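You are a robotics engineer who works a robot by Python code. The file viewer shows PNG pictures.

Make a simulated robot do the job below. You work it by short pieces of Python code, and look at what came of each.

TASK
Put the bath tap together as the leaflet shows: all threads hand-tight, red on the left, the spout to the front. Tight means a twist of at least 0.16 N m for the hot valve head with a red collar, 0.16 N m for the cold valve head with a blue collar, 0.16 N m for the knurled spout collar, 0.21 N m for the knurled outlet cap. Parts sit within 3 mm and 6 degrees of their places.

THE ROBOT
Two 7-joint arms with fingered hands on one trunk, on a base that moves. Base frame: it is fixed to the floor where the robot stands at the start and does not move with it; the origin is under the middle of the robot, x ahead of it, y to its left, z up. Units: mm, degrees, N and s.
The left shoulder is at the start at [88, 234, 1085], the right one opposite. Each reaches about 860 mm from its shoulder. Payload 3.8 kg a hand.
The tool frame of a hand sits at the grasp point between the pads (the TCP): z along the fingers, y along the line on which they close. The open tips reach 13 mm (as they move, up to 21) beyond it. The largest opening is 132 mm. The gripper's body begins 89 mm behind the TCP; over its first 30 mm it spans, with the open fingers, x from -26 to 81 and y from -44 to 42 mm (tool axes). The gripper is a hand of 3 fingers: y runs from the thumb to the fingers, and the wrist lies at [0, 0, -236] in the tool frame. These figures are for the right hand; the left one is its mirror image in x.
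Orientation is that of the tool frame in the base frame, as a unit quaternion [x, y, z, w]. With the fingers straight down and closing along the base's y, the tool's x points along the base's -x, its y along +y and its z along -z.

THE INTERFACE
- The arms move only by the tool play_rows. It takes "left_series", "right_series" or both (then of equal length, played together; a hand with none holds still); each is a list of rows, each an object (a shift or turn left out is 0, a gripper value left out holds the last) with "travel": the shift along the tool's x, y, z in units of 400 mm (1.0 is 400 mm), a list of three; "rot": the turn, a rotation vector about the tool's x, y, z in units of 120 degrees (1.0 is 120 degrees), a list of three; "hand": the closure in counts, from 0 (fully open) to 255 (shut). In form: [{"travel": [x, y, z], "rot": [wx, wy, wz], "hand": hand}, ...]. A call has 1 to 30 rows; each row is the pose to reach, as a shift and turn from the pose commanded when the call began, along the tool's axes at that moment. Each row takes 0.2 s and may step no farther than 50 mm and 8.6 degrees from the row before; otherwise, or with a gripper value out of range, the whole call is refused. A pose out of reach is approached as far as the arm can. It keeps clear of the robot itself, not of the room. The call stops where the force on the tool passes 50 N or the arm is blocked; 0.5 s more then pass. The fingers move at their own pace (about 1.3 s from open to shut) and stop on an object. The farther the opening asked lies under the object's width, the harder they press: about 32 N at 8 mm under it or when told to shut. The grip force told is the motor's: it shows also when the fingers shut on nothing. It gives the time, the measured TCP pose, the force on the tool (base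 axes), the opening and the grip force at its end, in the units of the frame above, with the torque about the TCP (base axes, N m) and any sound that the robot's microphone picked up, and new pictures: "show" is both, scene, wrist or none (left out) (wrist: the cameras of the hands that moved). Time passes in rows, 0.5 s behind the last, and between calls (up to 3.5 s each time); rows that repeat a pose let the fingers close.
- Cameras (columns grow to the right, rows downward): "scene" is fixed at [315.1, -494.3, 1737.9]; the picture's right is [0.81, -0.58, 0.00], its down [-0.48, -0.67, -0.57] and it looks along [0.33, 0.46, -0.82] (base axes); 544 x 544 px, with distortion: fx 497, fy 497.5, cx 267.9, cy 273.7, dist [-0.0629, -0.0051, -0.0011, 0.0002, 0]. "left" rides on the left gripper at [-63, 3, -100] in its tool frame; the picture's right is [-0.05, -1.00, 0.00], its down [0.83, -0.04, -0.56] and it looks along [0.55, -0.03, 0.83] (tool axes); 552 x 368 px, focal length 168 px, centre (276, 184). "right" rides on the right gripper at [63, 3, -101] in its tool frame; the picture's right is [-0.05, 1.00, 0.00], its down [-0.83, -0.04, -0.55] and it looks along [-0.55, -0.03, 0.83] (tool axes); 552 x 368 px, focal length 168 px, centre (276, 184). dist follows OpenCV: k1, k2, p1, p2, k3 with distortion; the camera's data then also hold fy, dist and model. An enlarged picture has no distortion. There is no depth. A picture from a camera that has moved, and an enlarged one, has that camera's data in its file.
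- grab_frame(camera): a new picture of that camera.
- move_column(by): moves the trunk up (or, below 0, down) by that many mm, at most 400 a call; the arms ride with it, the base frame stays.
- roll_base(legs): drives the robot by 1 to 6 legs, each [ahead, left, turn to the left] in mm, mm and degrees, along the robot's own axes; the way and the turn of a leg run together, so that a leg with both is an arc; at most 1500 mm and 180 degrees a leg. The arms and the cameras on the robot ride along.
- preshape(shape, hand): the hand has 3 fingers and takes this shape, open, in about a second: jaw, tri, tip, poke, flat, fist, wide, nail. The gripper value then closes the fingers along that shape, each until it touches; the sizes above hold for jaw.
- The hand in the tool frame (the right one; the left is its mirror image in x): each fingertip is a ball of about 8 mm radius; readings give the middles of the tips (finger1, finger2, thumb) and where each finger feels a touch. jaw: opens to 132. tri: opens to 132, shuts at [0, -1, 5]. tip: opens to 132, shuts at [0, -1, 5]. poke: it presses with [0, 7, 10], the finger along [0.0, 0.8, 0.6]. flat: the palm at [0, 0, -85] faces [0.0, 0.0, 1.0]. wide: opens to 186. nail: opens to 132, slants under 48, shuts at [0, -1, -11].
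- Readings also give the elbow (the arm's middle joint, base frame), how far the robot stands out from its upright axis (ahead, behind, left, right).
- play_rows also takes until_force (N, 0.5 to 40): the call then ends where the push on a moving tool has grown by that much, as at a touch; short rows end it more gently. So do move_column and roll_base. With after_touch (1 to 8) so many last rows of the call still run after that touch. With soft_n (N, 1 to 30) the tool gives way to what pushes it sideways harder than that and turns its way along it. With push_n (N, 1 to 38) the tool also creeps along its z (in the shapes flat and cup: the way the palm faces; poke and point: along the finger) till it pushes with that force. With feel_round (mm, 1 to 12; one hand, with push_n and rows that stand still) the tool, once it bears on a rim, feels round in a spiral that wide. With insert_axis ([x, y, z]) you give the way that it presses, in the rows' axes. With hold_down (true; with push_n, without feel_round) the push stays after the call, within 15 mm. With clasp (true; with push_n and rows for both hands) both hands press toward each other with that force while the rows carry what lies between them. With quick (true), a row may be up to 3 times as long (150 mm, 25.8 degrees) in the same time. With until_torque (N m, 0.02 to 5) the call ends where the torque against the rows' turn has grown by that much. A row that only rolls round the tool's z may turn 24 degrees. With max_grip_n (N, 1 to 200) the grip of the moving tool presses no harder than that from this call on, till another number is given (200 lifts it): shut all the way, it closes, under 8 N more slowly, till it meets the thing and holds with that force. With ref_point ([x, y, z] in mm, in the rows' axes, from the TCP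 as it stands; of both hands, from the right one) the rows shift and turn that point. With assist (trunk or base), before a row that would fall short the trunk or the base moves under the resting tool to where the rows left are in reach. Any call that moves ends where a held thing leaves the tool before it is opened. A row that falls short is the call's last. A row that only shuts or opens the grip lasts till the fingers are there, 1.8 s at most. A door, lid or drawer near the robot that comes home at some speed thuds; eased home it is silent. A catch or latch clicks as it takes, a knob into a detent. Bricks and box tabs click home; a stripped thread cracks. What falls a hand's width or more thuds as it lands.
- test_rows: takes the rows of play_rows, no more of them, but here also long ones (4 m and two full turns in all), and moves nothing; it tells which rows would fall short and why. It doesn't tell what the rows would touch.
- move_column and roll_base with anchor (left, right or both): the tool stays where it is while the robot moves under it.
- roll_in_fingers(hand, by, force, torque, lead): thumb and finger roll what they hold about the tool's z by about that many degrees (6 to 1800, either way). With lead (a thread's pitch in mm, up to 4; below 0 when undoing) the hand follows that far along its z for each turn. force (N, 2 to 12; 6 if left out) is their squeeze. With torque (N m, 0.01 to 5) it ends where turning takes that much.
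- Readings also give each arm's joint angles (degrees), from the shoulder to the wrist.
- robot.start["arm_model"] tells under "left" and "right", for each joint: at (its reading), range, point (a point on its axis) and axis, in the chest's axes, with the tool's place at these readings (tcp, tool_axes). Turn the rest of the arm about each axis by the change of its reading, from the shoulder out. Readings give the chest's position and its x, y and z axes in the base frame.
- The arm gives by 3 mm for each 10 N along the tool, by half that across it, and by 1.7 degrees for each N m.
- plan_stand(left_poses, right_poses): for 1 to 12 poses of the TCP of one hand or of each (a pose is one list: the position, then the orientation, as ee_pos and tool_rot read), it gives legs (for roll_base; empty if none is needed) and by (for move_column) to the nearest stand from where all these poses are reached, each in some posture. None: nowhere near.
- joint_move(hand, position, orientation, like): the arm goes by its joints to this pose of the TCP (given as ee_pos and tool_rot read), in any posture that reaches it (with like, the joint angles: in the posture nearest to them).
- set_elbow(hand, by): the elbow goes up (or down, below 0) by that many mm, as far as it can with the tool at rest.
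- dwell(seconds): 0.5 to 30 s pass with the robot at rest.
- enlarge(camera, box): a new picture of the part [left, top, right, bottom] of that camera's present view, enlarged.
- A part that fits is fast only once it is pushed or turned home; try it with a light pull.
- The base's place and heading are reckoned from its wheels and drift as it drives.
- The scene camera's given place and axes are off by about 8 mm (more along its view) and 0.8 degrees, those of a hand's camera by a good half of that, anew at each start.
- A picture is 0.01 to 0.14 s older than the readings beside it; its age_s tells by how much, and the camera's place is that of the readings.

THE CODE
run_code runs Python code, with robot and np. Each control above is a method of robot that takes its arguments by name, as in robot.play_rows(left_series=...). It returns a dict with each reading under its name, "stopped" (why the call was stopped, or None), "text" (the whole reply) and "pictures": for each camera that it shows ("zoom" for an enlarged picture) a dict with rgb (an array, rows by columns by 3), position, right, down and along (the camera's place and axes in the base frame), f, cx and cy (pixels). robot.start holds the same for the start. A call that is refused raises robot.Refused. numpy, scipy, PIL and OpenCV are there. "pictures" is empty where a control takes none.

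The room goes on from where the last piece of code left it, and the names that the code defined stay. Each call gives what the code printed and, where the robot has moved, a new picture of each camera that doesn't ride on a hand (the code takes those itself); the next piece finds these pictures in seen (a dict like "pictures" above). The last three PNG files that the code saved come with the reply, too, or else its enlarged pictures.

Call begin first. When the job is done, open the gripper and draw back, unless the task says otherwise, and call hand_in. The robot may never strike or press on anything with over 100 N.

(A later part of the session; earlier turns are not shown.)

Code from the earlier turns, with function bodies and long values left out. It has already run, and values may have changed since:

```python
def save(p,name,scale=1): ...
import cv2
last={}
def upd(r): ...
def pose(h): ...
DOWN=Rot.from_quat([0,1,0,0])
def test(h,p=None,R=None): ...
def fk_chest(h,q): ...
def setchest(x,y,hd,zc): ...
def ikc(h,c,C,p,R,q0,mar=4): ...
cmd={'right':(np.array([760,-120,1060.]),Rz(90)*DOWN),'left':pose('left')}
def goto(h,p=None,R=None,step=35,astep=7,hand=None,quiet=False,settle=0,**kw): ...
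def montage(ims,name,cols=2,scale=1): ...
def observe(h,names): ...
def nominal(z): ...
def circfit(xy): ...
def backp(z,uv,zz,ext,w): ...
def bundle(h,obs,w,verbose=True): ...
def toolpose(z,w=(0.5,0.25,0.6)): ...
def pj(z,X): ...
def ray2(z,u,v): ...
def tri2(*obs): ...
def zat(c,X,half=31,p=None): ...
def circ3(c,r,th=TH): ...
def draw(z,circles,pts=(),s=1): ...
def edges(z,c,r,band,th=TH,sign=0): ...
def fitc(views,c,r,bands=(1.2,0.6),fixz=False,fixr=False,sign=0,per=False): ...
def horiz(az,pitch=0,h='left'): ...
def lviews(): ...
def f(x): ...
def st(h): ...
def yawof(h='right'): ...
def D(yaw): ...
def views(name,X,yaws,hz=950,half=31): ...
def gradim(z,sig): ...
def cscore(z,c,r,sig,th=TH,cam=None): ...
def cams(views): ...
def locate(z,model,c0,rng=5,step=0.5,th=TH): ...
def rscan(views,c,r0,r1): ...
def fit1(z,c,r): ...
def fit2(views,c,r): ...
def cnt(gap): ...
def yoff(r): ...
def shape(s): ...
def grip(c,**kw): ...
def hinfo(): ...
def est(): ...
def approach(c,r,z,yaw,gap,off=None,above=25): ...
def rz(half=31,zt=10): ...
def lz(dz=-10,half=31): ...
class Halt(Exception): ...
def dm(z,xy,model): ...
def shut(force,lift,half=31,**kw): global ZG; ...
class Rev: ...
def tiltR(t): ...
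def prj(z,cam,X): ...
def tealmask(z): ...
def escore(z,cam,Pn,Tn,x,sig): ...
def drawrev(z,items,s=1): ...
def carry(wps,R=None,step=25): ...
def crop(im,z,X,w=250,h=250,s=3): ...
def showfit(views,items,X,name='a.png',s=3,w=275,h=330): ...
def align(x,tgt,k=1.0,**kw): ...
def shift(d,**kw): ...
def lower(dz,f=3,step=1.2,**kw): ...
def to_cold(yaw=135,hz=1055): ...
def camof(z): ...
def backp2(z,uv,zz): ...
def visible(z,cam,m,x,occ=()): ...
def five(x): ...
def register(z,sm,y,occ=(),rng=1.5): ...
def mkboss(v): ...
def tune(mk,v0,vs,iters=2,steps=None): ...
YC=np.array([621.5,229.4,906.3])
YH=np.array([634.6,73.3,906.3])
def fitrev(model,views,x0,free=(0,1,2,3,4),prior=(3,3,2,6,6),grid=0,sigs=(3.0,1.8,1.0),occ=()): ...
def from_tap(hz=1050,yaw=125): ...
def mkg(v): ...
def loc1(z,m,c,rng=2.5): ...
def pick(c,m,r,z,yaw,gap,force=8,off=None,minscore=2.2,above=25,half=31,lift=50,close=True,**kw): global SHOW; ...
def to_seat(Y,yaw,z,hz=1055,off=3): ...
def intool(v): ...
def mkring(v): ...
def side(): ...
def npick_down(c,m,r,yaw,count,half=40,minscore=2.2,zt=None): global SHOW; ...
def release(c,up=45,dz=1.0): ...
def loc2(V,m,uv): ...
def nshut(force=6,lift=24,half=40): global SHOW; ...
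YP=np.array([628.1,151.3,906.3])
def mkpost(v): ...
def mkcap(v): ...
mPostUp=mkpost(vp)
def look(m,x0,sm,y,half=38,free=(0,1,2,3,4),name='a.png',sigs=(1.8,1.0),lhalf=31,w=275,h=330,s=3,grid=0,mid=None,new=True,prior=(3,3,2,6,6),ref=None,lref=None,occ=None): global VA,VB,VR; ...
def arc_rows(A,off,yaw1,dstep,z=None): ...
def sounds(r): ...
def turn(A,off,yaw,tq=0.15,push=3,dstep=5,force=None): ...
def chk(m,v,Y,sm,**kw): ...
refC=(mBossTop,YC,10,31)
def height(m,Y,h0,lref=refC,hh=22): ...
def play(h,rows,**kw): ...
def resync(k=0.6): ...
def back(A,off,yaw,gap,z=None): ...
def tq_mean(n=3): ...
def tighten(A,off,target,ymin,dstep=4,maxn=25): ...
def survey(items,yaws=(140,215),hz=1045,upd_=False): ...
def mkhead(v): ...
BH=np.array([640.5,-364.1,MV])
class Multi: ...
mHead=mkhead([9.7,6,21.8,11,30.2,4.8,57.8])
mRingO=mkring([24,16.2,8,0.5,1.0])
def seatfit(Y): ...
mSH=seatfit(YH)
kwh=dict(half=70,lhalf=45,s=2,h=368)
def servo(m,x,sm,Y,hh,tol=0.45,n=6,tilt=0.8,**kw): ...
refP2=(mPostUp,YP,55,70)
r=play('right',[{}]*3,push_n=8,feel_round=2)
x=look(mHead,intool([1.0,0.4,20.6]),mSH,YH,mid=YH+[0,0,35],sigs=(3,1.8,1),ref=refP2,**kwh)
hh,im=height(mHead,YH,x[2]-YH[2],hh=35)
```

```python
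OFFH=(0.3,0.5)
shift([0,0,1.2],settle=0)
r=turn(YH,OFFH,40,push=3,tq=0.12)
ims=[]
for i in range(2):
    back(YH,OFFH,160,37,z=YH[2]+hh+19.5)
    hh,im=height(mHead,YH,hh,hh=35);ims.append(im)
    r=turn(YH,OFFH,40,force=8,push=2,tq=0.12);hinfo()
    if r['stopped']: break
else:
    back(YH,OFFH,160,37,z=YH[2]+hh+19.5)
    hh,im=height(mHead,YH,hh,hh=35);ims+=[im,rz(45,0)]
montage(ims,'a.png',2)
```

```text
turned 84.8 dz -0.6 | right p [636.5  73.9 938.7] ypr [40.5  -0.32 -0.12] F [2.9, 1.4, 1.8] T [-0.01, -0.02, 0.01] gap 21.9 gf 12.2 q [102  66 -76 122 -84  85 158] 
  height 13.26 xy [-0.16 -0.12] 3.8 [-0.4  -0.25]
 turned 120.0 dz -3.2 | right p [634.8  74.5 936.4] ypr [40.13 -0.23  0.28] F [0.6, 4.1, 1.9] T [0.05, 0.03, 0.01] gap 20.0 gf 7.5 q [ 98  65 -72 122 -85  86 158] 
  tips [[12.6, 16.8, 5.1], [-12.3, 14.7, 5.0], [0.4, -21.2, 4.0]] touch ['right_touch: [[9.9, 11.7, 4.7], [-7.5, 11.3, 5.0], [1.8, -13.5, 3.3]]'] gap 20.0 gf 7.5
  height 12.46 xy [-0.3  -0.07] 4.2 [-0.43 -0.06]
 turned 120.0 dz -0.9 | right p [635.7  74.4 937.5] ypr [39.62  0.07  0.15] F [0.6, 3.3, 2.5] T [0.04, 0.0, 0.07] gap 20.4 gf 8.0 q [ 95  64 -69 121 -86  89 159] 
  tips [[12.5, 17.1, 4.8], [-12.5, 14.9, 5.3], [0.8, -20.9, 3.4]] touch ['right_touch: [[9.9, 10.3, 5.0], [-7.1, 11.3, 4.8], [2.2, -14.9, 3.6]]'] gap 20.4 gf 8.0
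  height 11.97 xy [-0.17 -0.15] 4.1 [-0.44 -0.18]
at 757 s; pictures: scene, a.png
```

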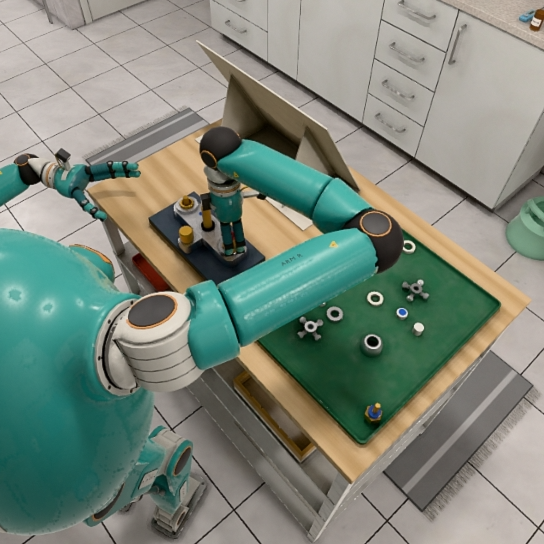

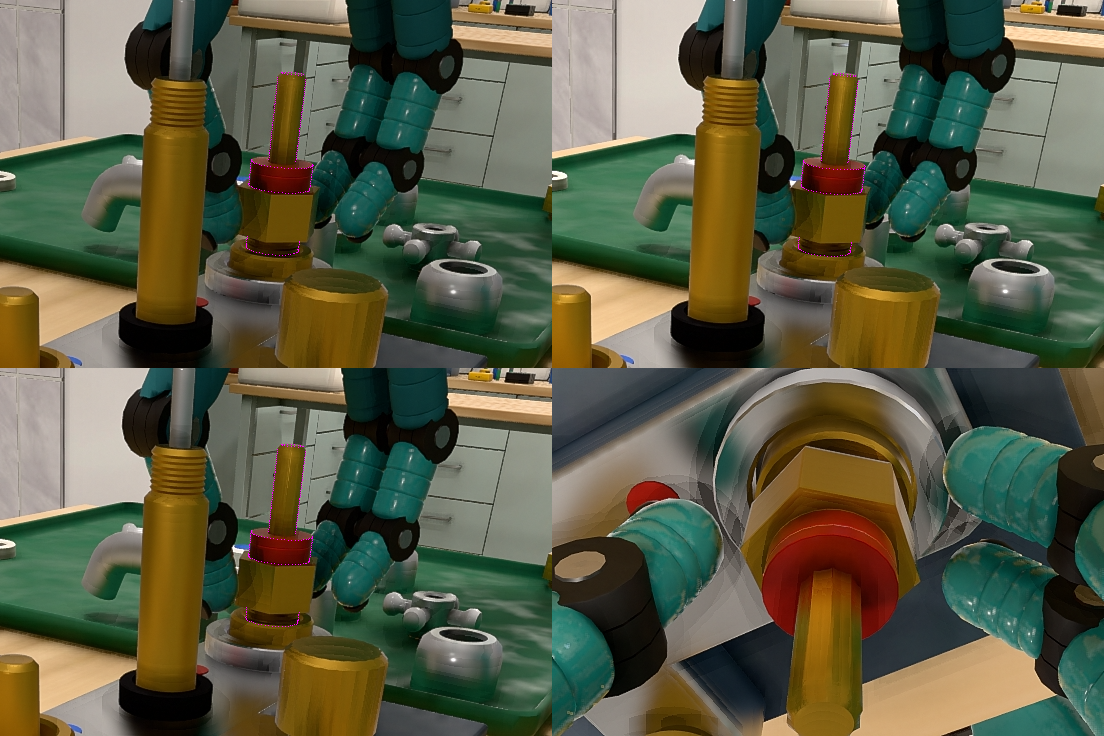

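```python
def rundown(m,Y,off,h,zoff,y0,y1,gap,n,force=10,tq=0.12,hh=35,lref=refC,started=False):
    ims=[]
    for i in range(n):
        if not(started and i==0):
            back(Y,off,y0,gap,z=Y[2]+h+zoff)
            h,im=height(m,Y,h,lref,hh);ims.append(im)
        r=turn(Y,off,y1,force=force,push=2,tq=tq)
        if r['stopped']: break
    hinfo();montage(ims[-2:]+[rz(45,0),zat('left',Y+[0,0,hh])],'a.png',2);return h
hh=rundown(mHead,YH,OFFH,hh,20,160,40,37,9,started=True)
```

```text
turned 120.0 dz -1.7 | right p [636.4  73.5 936.5] ypr [39.88  0.16 -0.43] F [0.5, -0.1, 0.9] T [-0.04, 0.01, 0.0] gap 20.6 gf 10.1 q [ 93  63 -65 122 -87  92 159] 
  height 11.45 xy [-0.17 -0.1 ] 3.9 [-0.45 -0.18]
 turned 120.1 dz -1.8 | right p [635.7  73.8 937.2] ypr [39.99 -0.11 -0.04] F [1.4, 2.1, 3.1] T [0.01, 0.02, 0.01] gap 20.0 gf 10.6 q [ 90  62 -62 122 -88  94 159] 
  height 10.82 xy [-0.24 -0.13] 3.8 [-0.43 -0.19]
 turned 120.0 dz -0.9 | right p [634.5  72.1 936.9] ypr [39.73 -0.25 -0.33] F [0.4, 1.7, 3.1] T [0.04, 0.0, 0.01] gap 21.3 gf 10.2 q [ 88  61 -59 122 -90  96 159] 
  height 10.2 xy [-0.24 -0.2 ] 3.8 [-0.41 -0.19]
 turned 120.0 dz -0.2 | right p [636.9  73.3 935.9] ypr [39.99  0.08 -0.22] F [1.6, 0.5, 2.4] T [0.01, -0.01, 0.04] gap 20.4 gf 10.2 q [ 85  60 -56 121 -90  98 159] 
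  height 9.5 xy [-0.22 -0.14] 3.7 [-0.42 -0.21]
 turned 120.0 dz -1.7 | right p [634.6  73.1 935.3] ypr [39.88  0.04 -0.11] F [-0.4, 0.1, 2.8] T [-0.01, 0.05, 0.01] gap 21.2 gf 9.6 q [ 83  59 -54 121 -91 100 159] 
  height 8.89 xy [-0.26 -0.19] 3.7 [-0.43 -0.17]
 turned 120.0 dz -1.5 | right p [633.8  73.2 933.9] ypr [39.62  0.04 -0.11] F [-1.7, -3.4, 0.6] T [-0.01, 0.05, 0.0] gap 20.3 gf 9.9 q [ 82  58 -52 121 -92 101 159] 
  height 8.43 xy [-0.31 -0.12] 3.9 [-0.45 -0.16]
 turned 36.9 dz 0.0 | right p [633.6  73.3 935.3] ypr [123.03  -0.16  -0.05] F [-1.1, 0.9, -0.1] T [-0.04, 0.03, 0.03] gap 20.3 gf 10.2 q [ 84  60 -55 121 -91  99  76] stopped in row 9 (right hand): the torque grew by the amount asked; the commanded pose is now the measured one
  tips [[11.4, 16.4, 6.5], [-12.5, 15.0, 5.3], [0.6, -20.7, 3.6]] touch ['right_touch: [[9.1, 11.1, 6.2], [-7.8, 11.6, 4.5], [1.6, -14.3, 3.7]]'] gap 20.3 gf 10.2
at 829 s; pictures: scene, a.png
```

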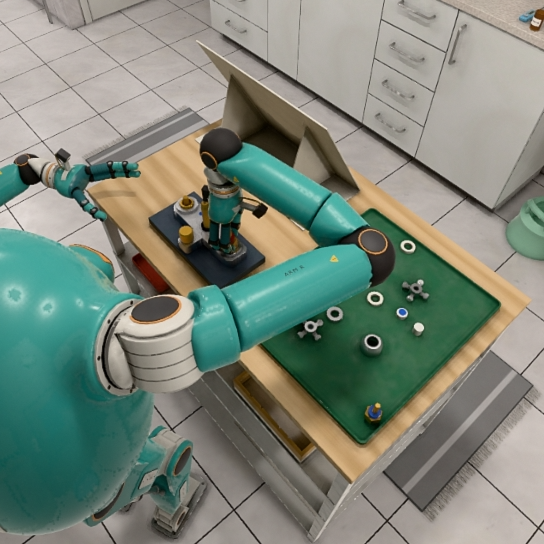

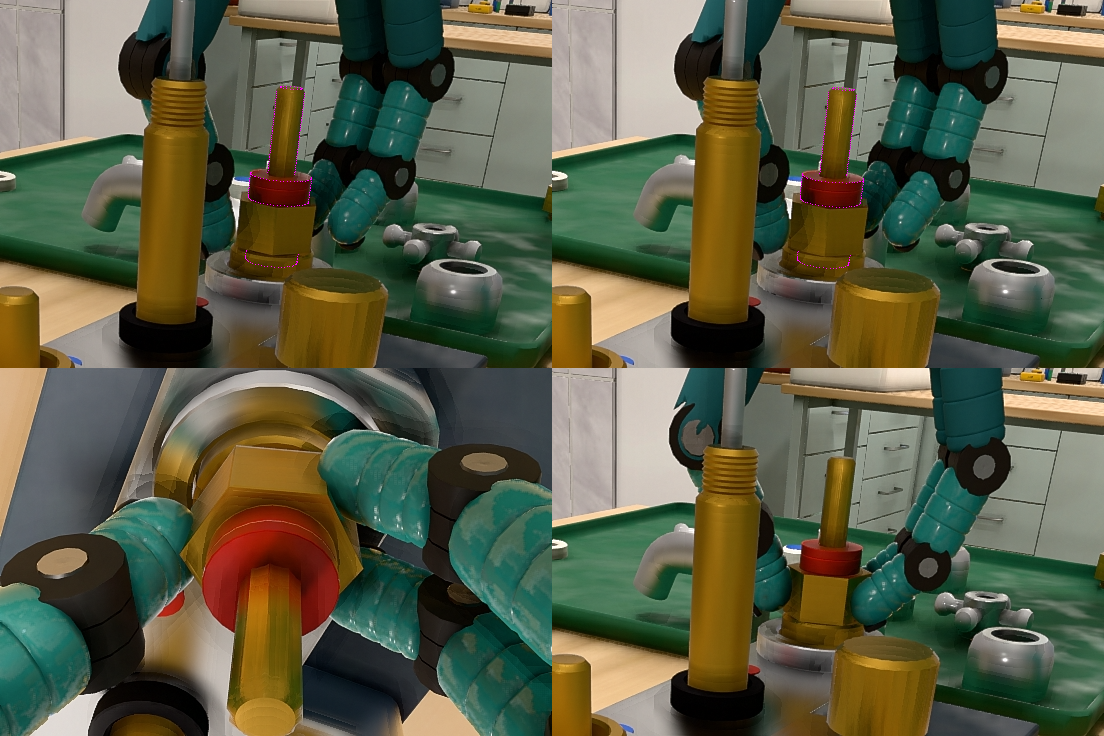

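```python
grip(255,max_grip_n=20);print(tq_mean())
ok=tighten(YH,OFFH,0.25,38,dstep=4);hinfo()
montage([rz(45,0),zat('left',YH+[0,0,35])],'a.png',2)
```

```text
0.07666666666666667
119 0.19 [-2.6, 0.8, 0.0] ; 115 0.233 [-2.9, 1.8, 0.0] ; 111 0.277 [-2.2, 1.4, 0.4] ; 
TIGHT 0.277
  tips [[11.9, 16.1, 5.5], [-12.5, 15.0, 5.3], [0.0, -21.4, 4.0]] touch ['right_touch: [[8.6, 10.3, 5.0], [-8.0, 11.2, 4.7], [2.1, -13.9, 3.8]]'] gap 19.9 gf 19.6
at 840 s; pictures: scene, a.png
```

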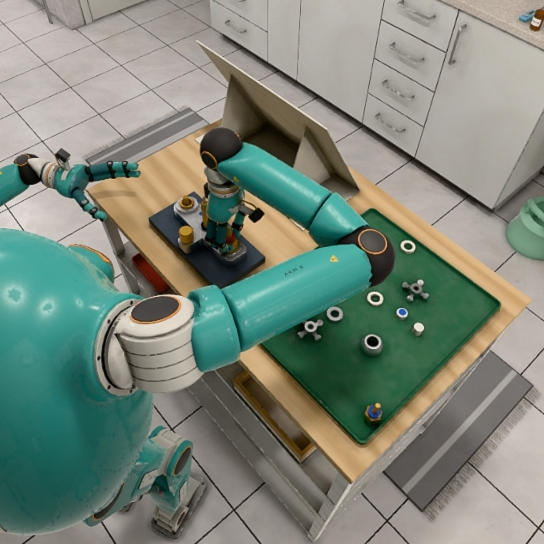

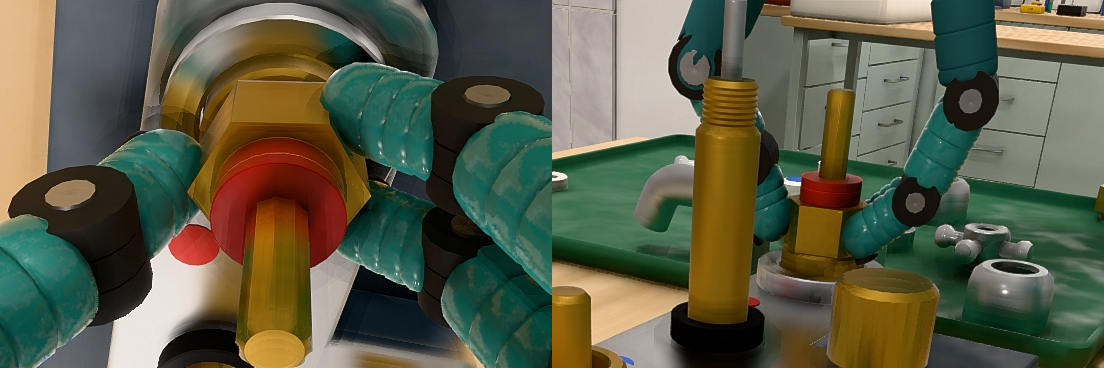

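```python
grip(cnt(38));resync(0.8);shift([0,0,75],until_force=5,step=12)
hRed,im=height(mHead,YH,8.2,hh=35)
from_tap(1050);carry([[720,-250,1000]],D(110));st('right');print(last['trunk travel left (down, up)'],last['chest position'])
rng=np.random.default_rng(0)
for zc in(1100,1140,1180):
  c,C=setchest(213.7,2.6,29.9,zc)
  for z in(885,960):
    sols=[]
    for i in range(25):
        q0=np.array([rng.uniform(-60,165),rng.uniform(0,145),rng.uniform(-140,140),120,rng.uniform(-120,120),rng.uniform(30,110),0])
        q,e=ikc('right',c,C,np.array([640.5,-364,z]),DOWN,q0,mar=2)
        if e<1: sols.append(np.r_[q[:6],C@fk_chest('right',q)[2][3]+c].round().astype(int).tolist())
    print(zc,z);[print('  ',s) for s in sorted(sols)[::max(1,len(sols)//5)]]
```

```text
height 8.23 xy [-0.13 -0.14] 3.7 [-0.44 -0.19]
right p [ 720.1 -250.2  998.3] ypr [109.7    0.03  -0.16] F [-0.1, 0.0, -0.4] T [-0.03, 0.0, -0.01] gap 40.1 gf 0.1 q [ 75 126 -63 121 -68  77  27] 
[-441.0, 40.0] [225.5, 8.3, 1145.8]
1100 885
   [-64, 69, 74, 127, -84, 80, 381, -505, 1168]
   [-30, 60, 66, 128, -93, 108, 392, -503, 1030]
   [-30, 60, 66, 128, -93, 108, 392, -503, 1030]
   [98, 29, 100, 130, 92, 104, 704, -81, 1050]
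   [117, 34, 107, 130, 85, 83, 704, -74, 1156]
   [142, 43, 113, 129, 74, 56, 668, -114, 1282]
   [168, 54, 116, 129, 50, 31, 600, -200, 1368]
1100 960
   [-63, 69, 89, 125, -75, 93, 378, -505, 1171]
   [-36, 67, 80, 125, -81, 113, 408, -508, 1076]
   [-36, 67, 80, 125, -81, 113, 408, -508, 1076]
   [100, 34, 86, 127, 81, 113, 712, -100, 1076]
   [125, 34, 94, 127, 73, 87, 692, -70, 1205]
   [159, 40, 104, 127, 54, 54, 609, -113, 1356]
1140 885
   [-64, 76, 62, 125, -89, 76, 393, -515, 1195]
   [-26, 58, 53, 126, -102, 109, 390, -500, 1030]
   [27, 143, -68, 128, -52, 30, 476, -381, 1370]
   [100, 143, -112, 128, -86, 67, 393, -487, 1237]
   [131, 43, 125, 127, 80, 51, 661, -130, 1306]
1140 960
   [-59, 73, 75, 125, -82, 92, 384, -518, 1184]
   [-31, 66, 65, 125, -89, 113, 407, -511, 1080]
   [-31, 66, 65, 125, -89, 113, 407, -511, 1080]
   [-31, 66, 65, 125, -89, 113, 407, -511, 1080]
   [110, 29, 101, 128, 82, 90, 681, -68, 1194]
   [153, 44, 116, 127, 55, 44, 594, -150, 1400]
1180 885
   [-64, 84, 48, 121, -92, 69, 410, -519, 1231]
   [-23, 54, 41, 123, -111, 110, 385, -489, 1030]
   [28, 130, -70, 125, -72, 35, 475, -435, 1360]
   [70, 129, -103, 125, -84, 49, 441, -475, 1315]
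   [97, 133, -122, 125, -91, 59, 418, -495, 1273]
1180 960
   [-64, 80, 64, 123, -86, 83, 390, -524, 1230]
   [17, 145, -60, 126, 135, -36, 450, -380, 1426]
   [38, 140, -70, 126, -61, 46, 425, -428, 1393]
   [77, 18, 95, 127, 99, 113, 649, -87, 1084]
   [128, 38, 123, 126, 73, 53, 629, -120, 1368]
at 849 s; pictures: scene, 1380_zoom.png, 1382_zoom.png
```

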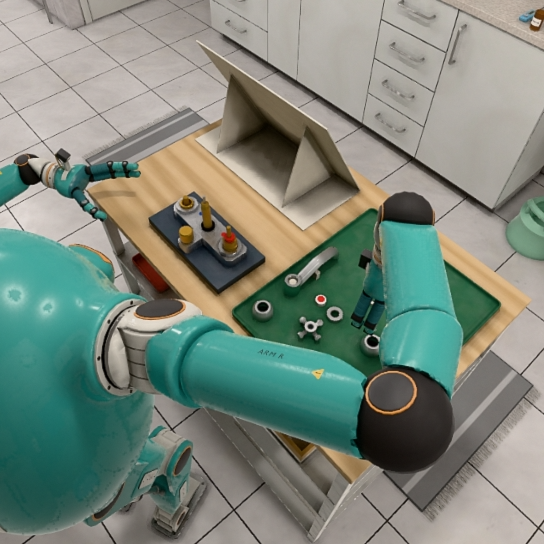

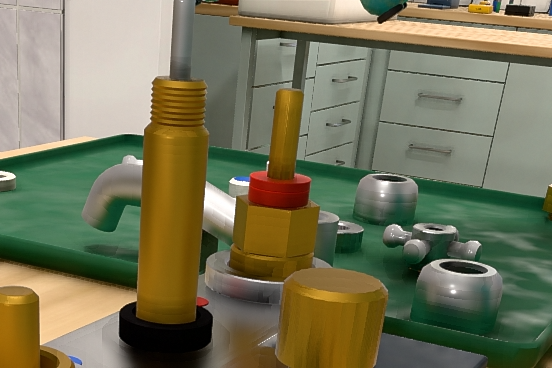

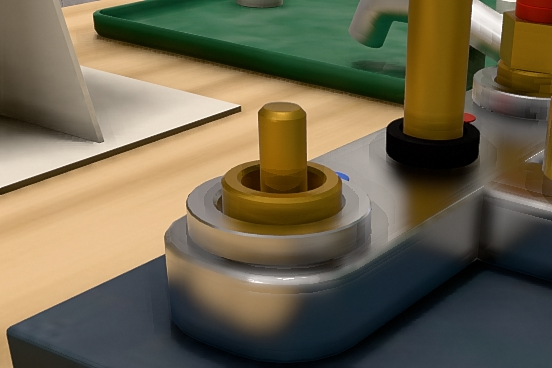

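```python
r=upd(robot.move_column(by=36,anchor='left'));print(r['stopped'],last['chest position']);st('left');st('right')
cmd['right']=pose('right');cmd['left']=pose('left')
goto('right',[680,-330,970],D(91.5));resync(0.5)
goto('right',[640.5,-364,950],D(91.5),settle=2)
z=zat('right',BH+[0,0,15],55);x,s=loc1(z,mHead,BH);print(x-five(BH),s)
im=drawrev(z,[(mHead,x)],2)
for a in range(-40,41,10):
    for b in range(-40,41,10):
        u,v=(pj(z,np.r_[BH[:2],874]+D(91.5).apply([a,b,0]))[0]+.5)*2-.5;cv2.circle(im,(int(u),int(v)),3 if a==b==0 else 2,(255,255,0),-1)
save({'rgb':im},'a.png')
```

```text
None [200.3, -6.3, 1180.6]
left p [506.  326.6 939.7] ypr [  48.51  -89.67 -103.42] F [0.8, 0.0, -0.4] T [0.02, 0.01, 0.01] gap 131.9 gf 0.0 q [  18   38   -9   93  -54   70 -173] 
right p [ 718.1 -251.5 1034.3] ypr [109.79  -0.12   0.23] F [-0.1, 1.0, -0.7] T [0.01, 0.01, 0.02] gap 40.1 gf 0.1 q [ 40 119 -37 115 -66  77  27] 
right p [ 681.2 -327.2  971.1] ypr [91.62  0.   -0.32] F [0.7, 0.7, 0.1] T [0.03, 0.01, -0.03] gap 40.1 gf 0.1 q [ 36 132 -57 121 -63  54  30] 
right p [ 639.8 -363.4  950.7] ypr [91.78 -0.08 -0.24] F [0.8, 0.4, -0.3] T [-0.01, 0.0, -0.01] gap 40.1 gf 0.0 q [ 36 138 -69 127 -62  44  23] 
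[0.24 0.22 0.   0.   0.  ] 4.3
at 853 s; pictures: scene, a.png
```

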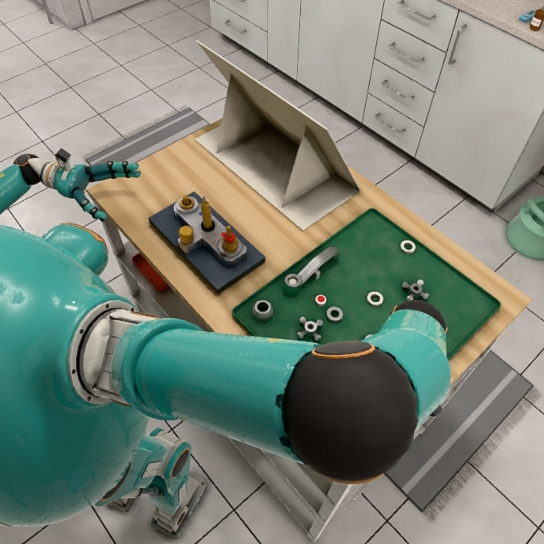

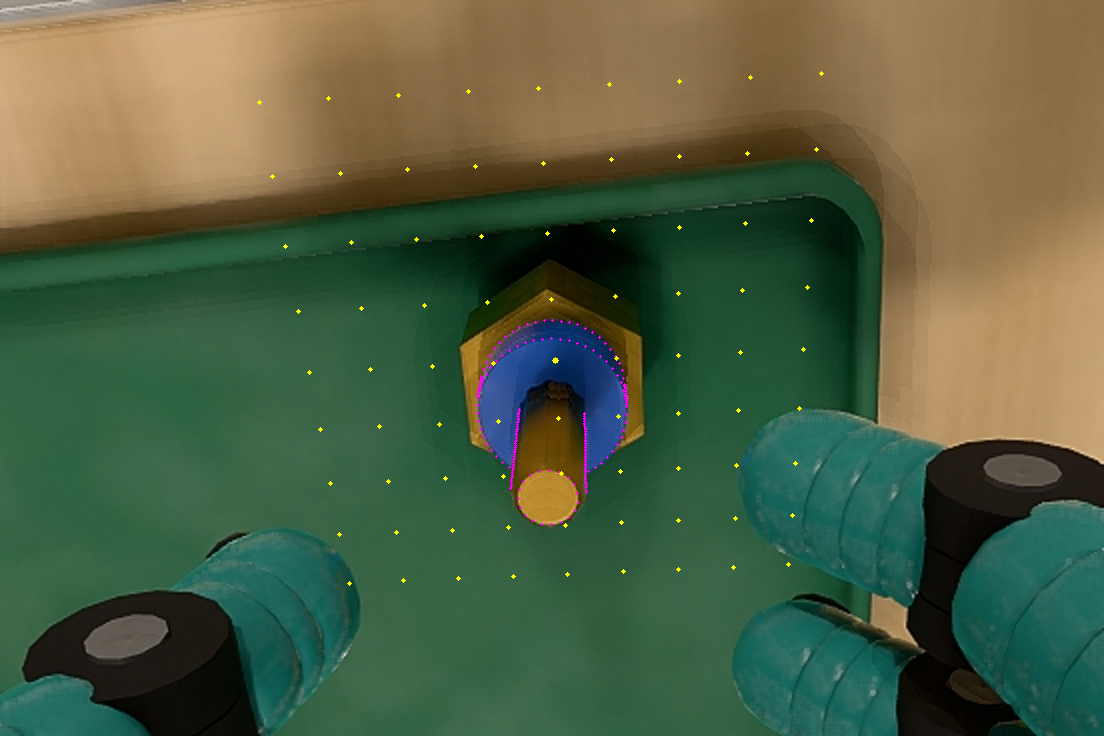

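```python
pick(BH+[0.2,0.2,0],mHead,13.5,885.5,91.5,36,force=12,off=0.7,minscore=1.8,above=45,half=40,lift=60)
```

```text
hover [0.85 0.46] 4.1
 down [0.19 0.32] 4.0 in tool [ 0.4   0.54 20.36]
right p [ 641.6 -363.2  884.9] ypr [91.3  -0.16 -0.16] F [0.3, -0.4, -0.1] T [0.05, 0.01, -0.01] gap 22.9 gf 11.6 q [ 28 129 -69 125 -73  36  32] 
  tips [[11.9, 18.0, 5.2], [-12.5, 16.7, 5.2], [0.4, -19.8, 3.5]] touch ['right_touch: [[9.3, 13.3, 4.8], [-7.2, 14.0, 5.2], [-0.5, -13.0, 2.8]]'] gap 22.9 gf 11.6
  tips [[11.9, 18.0, 5.2], [-12.5, 16.7, 5.2], [0.4, -19.8, 3.5]] touch ['right_touch: [[9.1, 13.4, 4.4], [-7.4, 14.2, 5.5], [0.4, -13.1, 3.6]]'] gap 23.1 gf 12.0
at 861 s; pictures: scene, a.png
```

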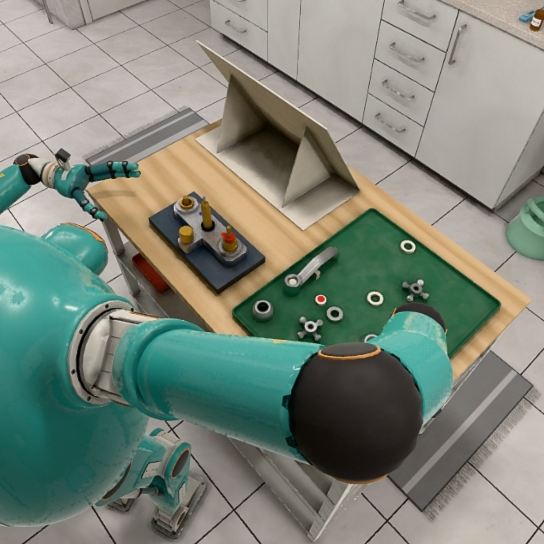

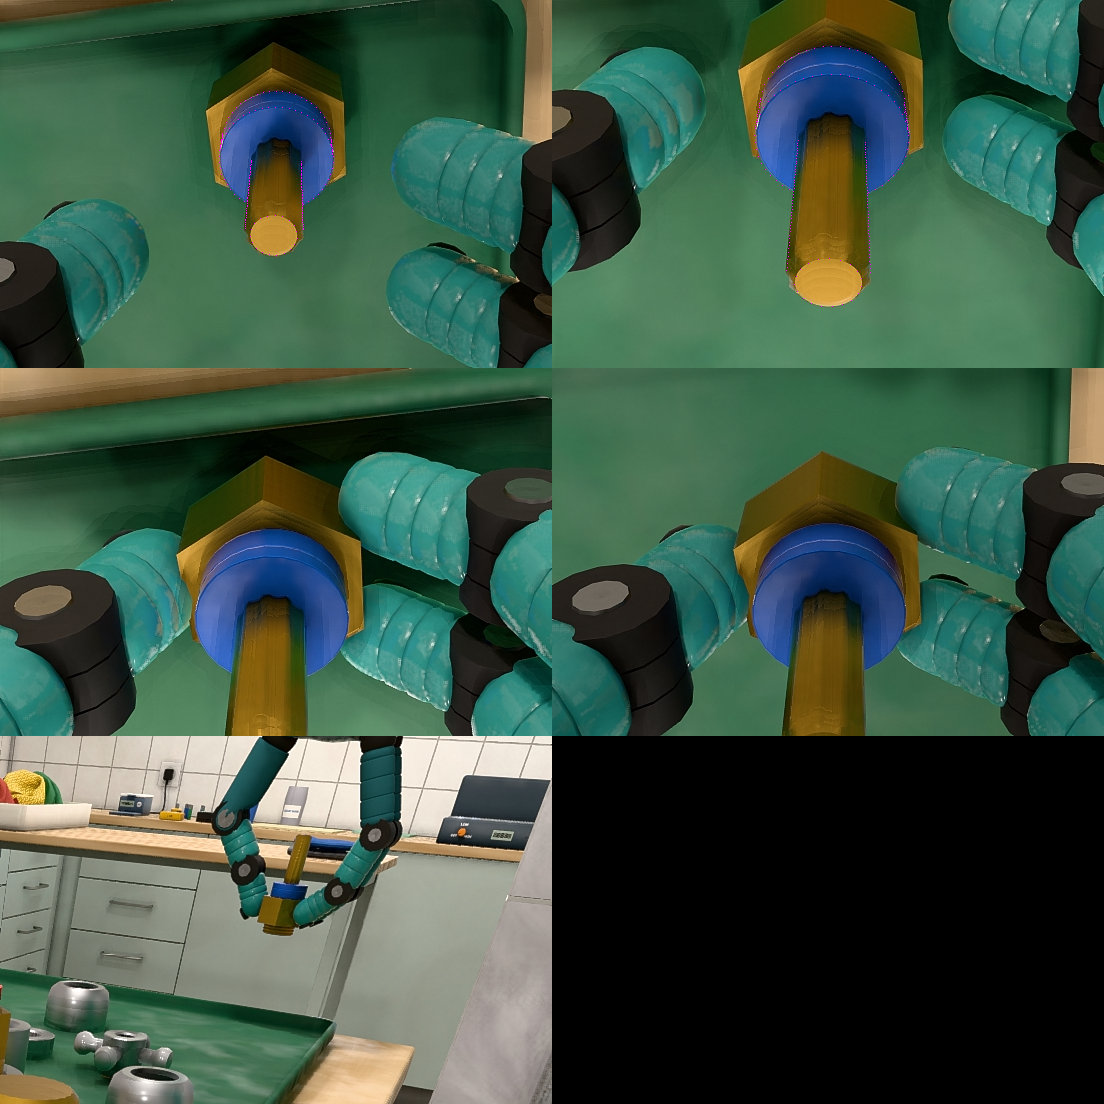

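```python
carry([[660,-340,990],[740,-220,1000]],D(110));st('right')
carry([[740,-100,1020]],D(125));st('right');print(last['right_elbow'])
test('right',[622,229,1055],D(135))
```

```text
right p [ 738.8 -220.5  999.2] ypr [109.79  -0.04  -0.25] F [0.4, -0.3, -1.1] T [0.04, 0.0, 0.01] gap 22.9 gf 11.8 q [ 39 106 -33 113 -76  82  35] 
right p [ 740.3 -100.9 1020.1] ypr [125.13   0.36   0.2 ] F [0.3, -0.2, -1.1] T [-0.03, -0.04, 0.0] gap 22.9 gf 12.4 q [ 61  82 -37 110 -85 102  38] 
[627.4, -368.9, 1195.0]
every row is in reach
right fingertips at the last pose, as now bent (base frame): [[618.0, 208.0, 1050.0], [602.0, 226.0, 1050.0], [636.0, 243.0, 1052.0]]
at 865 s; pictures: scene
```

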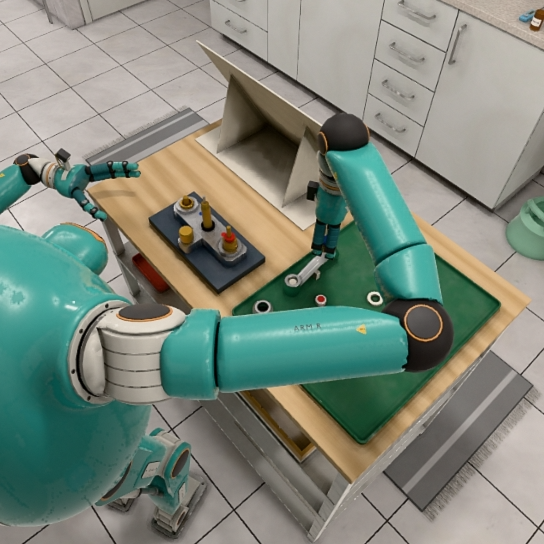

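```python
to_seat(YC,135,975,hz=1055,off=0.3);print(last['right_elbow'])
mSC=seatfit(YC)
x=look(mHead,intool([0.8,0.2,20.8]),mSC,YC,mid=YC+[0,0,52],sigs=(3,1.8,1),half=70,lhalf=55,s=2,h=368)
```

```text
right p [622.2 230.3 974.7] ypr [134.97  -0.21   0.09] F [0.8, 0.2, -0.8] T [-0.02, -0.02, -0.02] gap 22.8 gf 11.9 q [ 93  31 -69  84 -91  93  57] 
  tips [[11.9, 18.0, 5.2], [-12.5, 16.7, 5.2], [0.4, -19.8, 3.5]] touch ['right_touch: [[8.8, 12.8, 5.2], [-6.3, 14.2, 4.9], [0.0, -13.5, 2.9]]'] gap 22.8 gf 11.9
[654.3, -65.5, 1194.3]
[(array([ 0.78, -0.02]), np.float64(2.9)), (array([-0.44, -0.49]), np.float64(3.6))]
ring [ 0.53  0.41 -0.92] [3.4, 3.2]
jumper [-0.15 -0.7  -0.64] [2.5, 4.0]
part [622.64 231.92 953.14  -0.5   -0.49] [3.9, 5.2] in tool [ 0.4  -0.65 21.99] | reg [([0.79, -1.13], 2.7), ([-0.37, -0.55], 3.5)] | d [ 1.14  2.52 46.84]
at 874 s; pictures: scene, b.png, a.png
```

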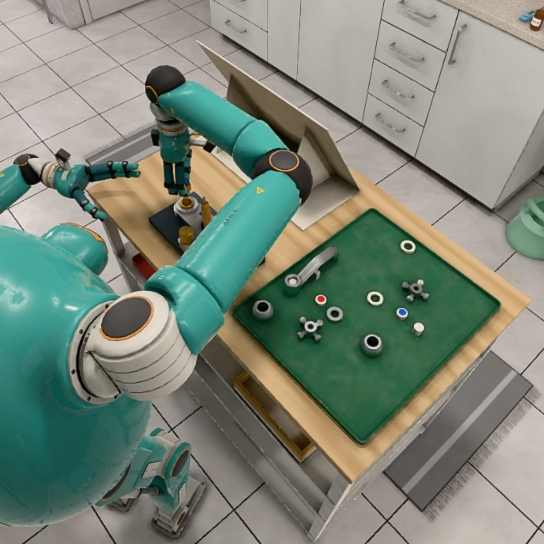

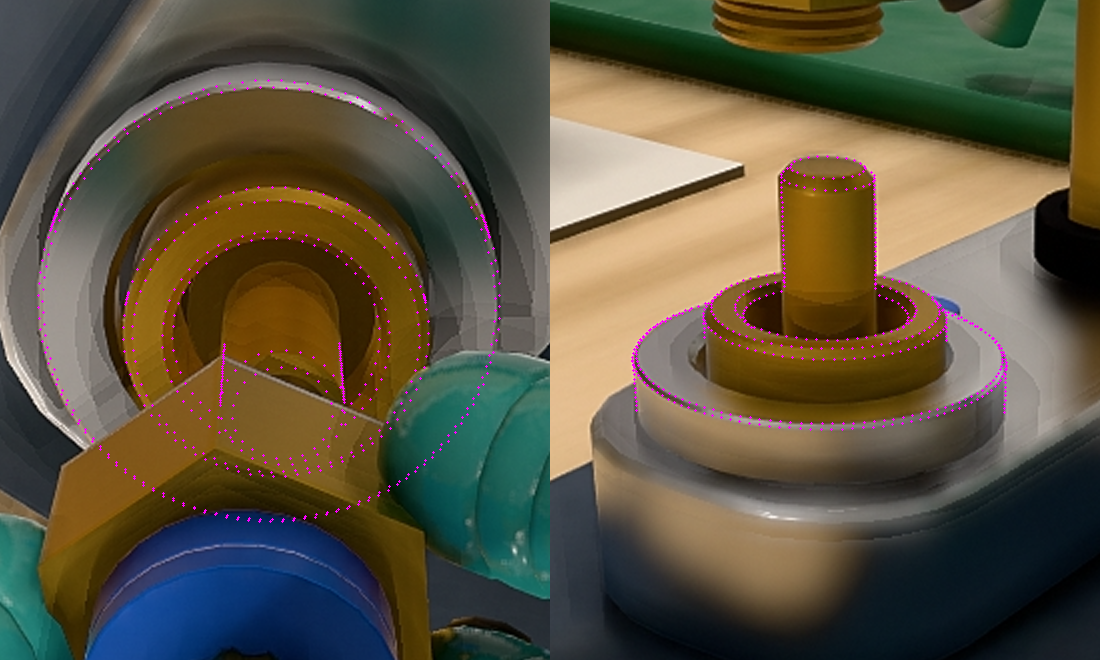

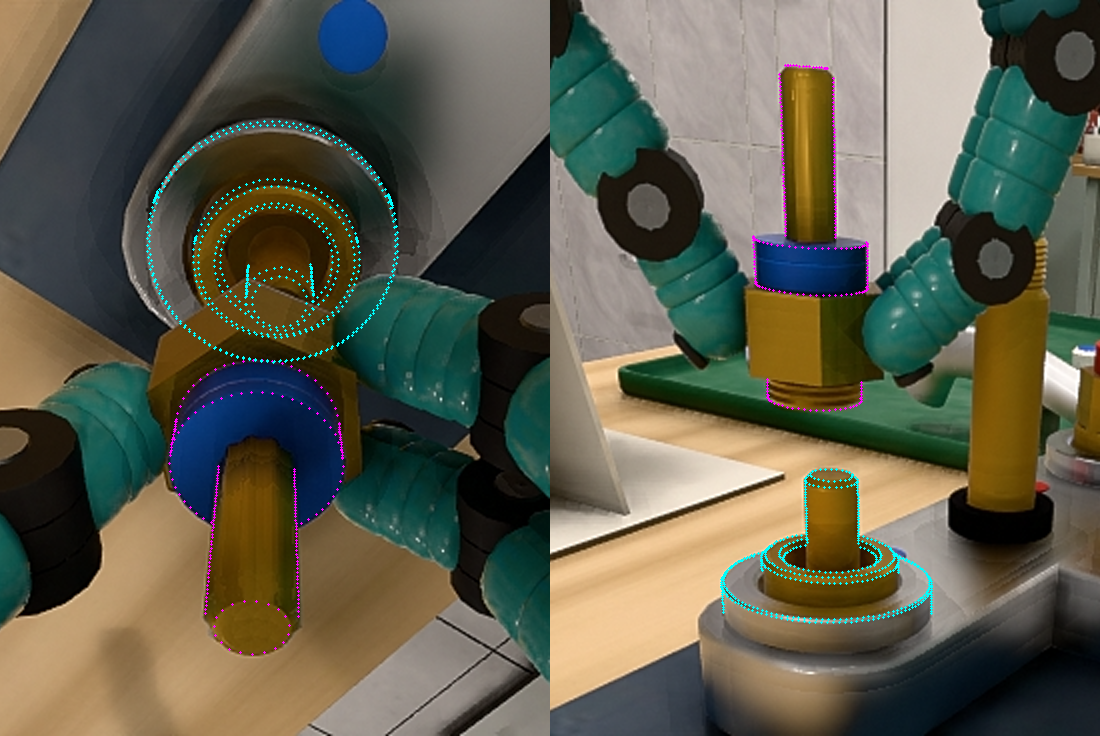

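```python
mRingO.circles=[(0.5,24),(7.5,24),(8,23.5)]
refSC=(mSC,YC,8,36)
kwc=dict(half=70,lhalf=55,s=2,h=368,ref=refSC)
x=look(mHead,x,mSC,YC,mid=YC+[0,0,52],**kwc)
x=servo(mHead,x,mSC,YC,34,tol=0.6,n=4,mid=YC+[0,0,45],name='b.png',**kwc)
lower(18,3,step=1.2)
x=look(mHead,intool([0.8,-0.5,21.3]),mSC,YC,mid=YC+[0,0,35],sigs=(3,1.8,1),**kwc)
```

```text
part [623.12 231.49 952.93   0.04  -0.11] [4.0, 5.4] in tool [ 0.03 -0.75 21.79] | reg [([0.79, -0.03], 3.2), ([-0.38, -0.54], 3.5)] | d [ 1.62  2.09 46.63]
part [621.52 228.78 941.37   0.19   0.1 ] [4.1, 5.2] in tool [ 0.22 -0.63 21.27] | reg [([0.32, -0.05], 3.5), ([-0.36, -0.54], 3.5)] | d [ 0.02 -0.62 35.07]
part [621.46 228.22 940.1    0.03  -0.08] [4.0, 5.2] in tool [ 0.39 -0.64 21.33] | reg [([0.13, 0.11], 3.5), ([-0.38, -0.51], 3.3)] | d [-0.04 -1.18 33.8 ]
part [621.55 227.93 940.5    0.06  -0.13] [4.1, 5.2] in tool [ 0.58 -0.68 21.09] | reg [([-0.17, 0.31], 3.5), ([-0.36, -0.54], 3.4)] | d [ 0.05 -1.47 34.2 ]
part [621.4  229.41 940.24  -0.24  -0.47] [4.0, 5.1] in tool [ 0.5  -0.76 21.56] | reg [([-0.08, 1.08], 3.5), ([-0.37, -0.55], 3.4)] | d [-0.1   0.01 33.94]
right p [620.9 229.8 942.7] ypr [134.97  -0.21   0.09] F [0.3, -0.1, -1.3] T [0.04, 0.0, 0.02] gap 22.8 gf 11.8 q [ 91  31 -71  85 -93  91  57] 
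 went down 18.9
  tips [[11.9, 18.0, 5.2], [-12.5, 16.7, 5.2], [0.4, -19.8, 3.5]] touch ['right_touch: [[9.6, 12.6, 4.4], [-5.6, 13.0, 4.5], [0.1, -13.5, 2.5]]'] gap 22.8 gf 11.8
part [621.42 229.7  921.81  -0.1   -0.21] [3.8, 4.4] in tool [ 0.35 -0.77 21.48] | reg [([-0.06, 0.09], 3.8), ([-0.49, -0.54], 3.0)] | d [-0.08  0.3  15.51]
at 881 s; pictures: scene, b.png, a.png
```

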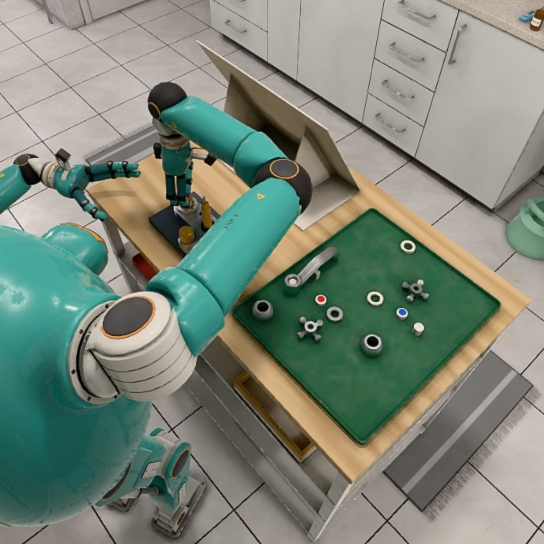

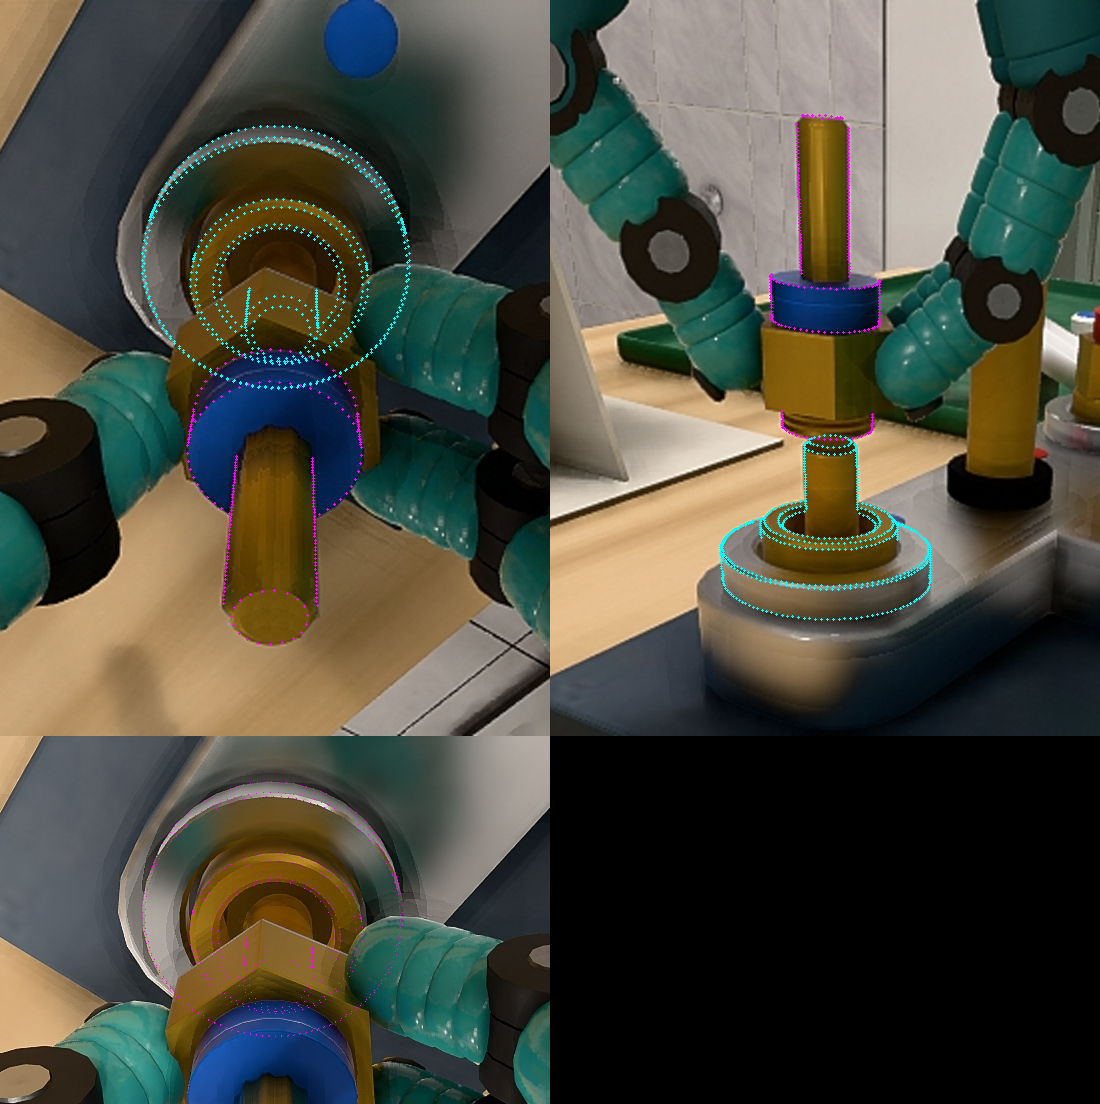

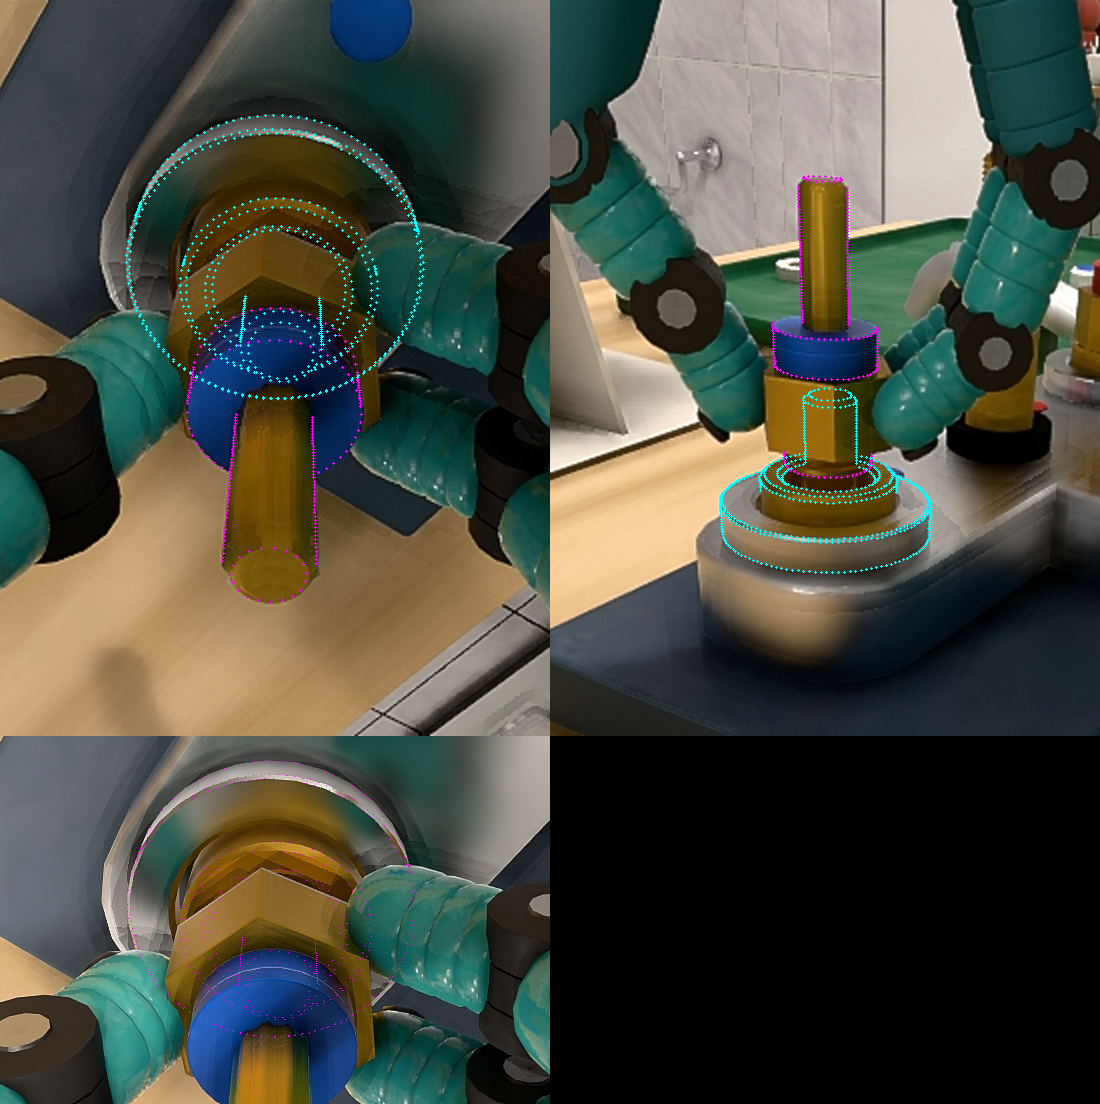

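```python
lower(8,5,step=0.8)
refRC=(Multi([mSC.parts[1]]),YC,8,31)
hh,im=height(mHead,YC,13,refRC,35)
r=turn(YC,(0.3,-0.3),40,push=4,tq=0.12)
hh=rundown(mHead,YC,(0.3,0.0),hh,20,160,40,37,2,lref=refRC)
```

```text
right p [621.6 229.5 942.5] ypr [135.33  -0.11   0.04] F [0.6, -0.6, -0.2] T [-0.06, 0.05, -0.02] gap 21.8 gf 11.7 q [ 91  31 -71  85 -93  90  57] stopped in row 9 (right hand): the force on the tool changed by as much as was asked; the commanded pose now l
 went down 1.1
  tips [[11.9, 18.0, 5.2], [-12.0, 16.2, 4.8], [0.4, -19.8, 3.5]] touch ['right_touch: [[10.3, 12.7, 5.3], [-7.4, 13.0, 5.3], [0.4, -14.0, 2.8]]'] gap 21.8 gf 11.7
  height 12.81 xy [0.24 0.07] 4.3 [-0.37 -0.49]
 turned 95.3 dz -2.4 | right p [621.  231.  940.1] ypr [39.62 -0.43 -0.16] F [5.3, 0.0, 3.1] T [-0.05, -0.04, 0.04] gap 22.0 gf 11.7 q [ 89  30 -69  85 -95  92 152] 
  height 12.37 xy [ 0.27 -0.02] 4.0 [-0.42 -0.49]
 turned 120.1 dz -2.7 | right p [624.  229.5 934.8] ypr [39.77 -0.25  0.03] F [4.7, 1.7, 1.8] T [0.0, -0.01, 0.02] gap 21.5 gf 10.0 q [ 89  30 -69  85 -95  91 152] 
NOTE cmd-meas [ 4.12 -0.6  -0.23] stops so far: 1
  height 11.78 xy [0.22 0.02] 4.2 [-0.38 -0.5 ]
 turned 120.0 dz -1.6 | right p [622.7 230.5 937.4] ypr [39.77 -0.25  0.03] F [8.0, 2.9, 1.8] T [0.0, -0.05, 0.01] gap 19.4 gf 10.2 q [ 90  30 -70  85 -95  91 152] 
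  tips [[12.0, 17.8, 4.7], [-12.8, 12.0, 4.9], [-0.2, -20.8, 4.0]] touch ['right_touch: [[9.5, 11.2, 4.4], [-7.0, 8.3, 5.6], [2.2, -14.1, 3.5]]'] gap 19.4 gf 10.2
at 912 s; pictures: scene, a.png
```

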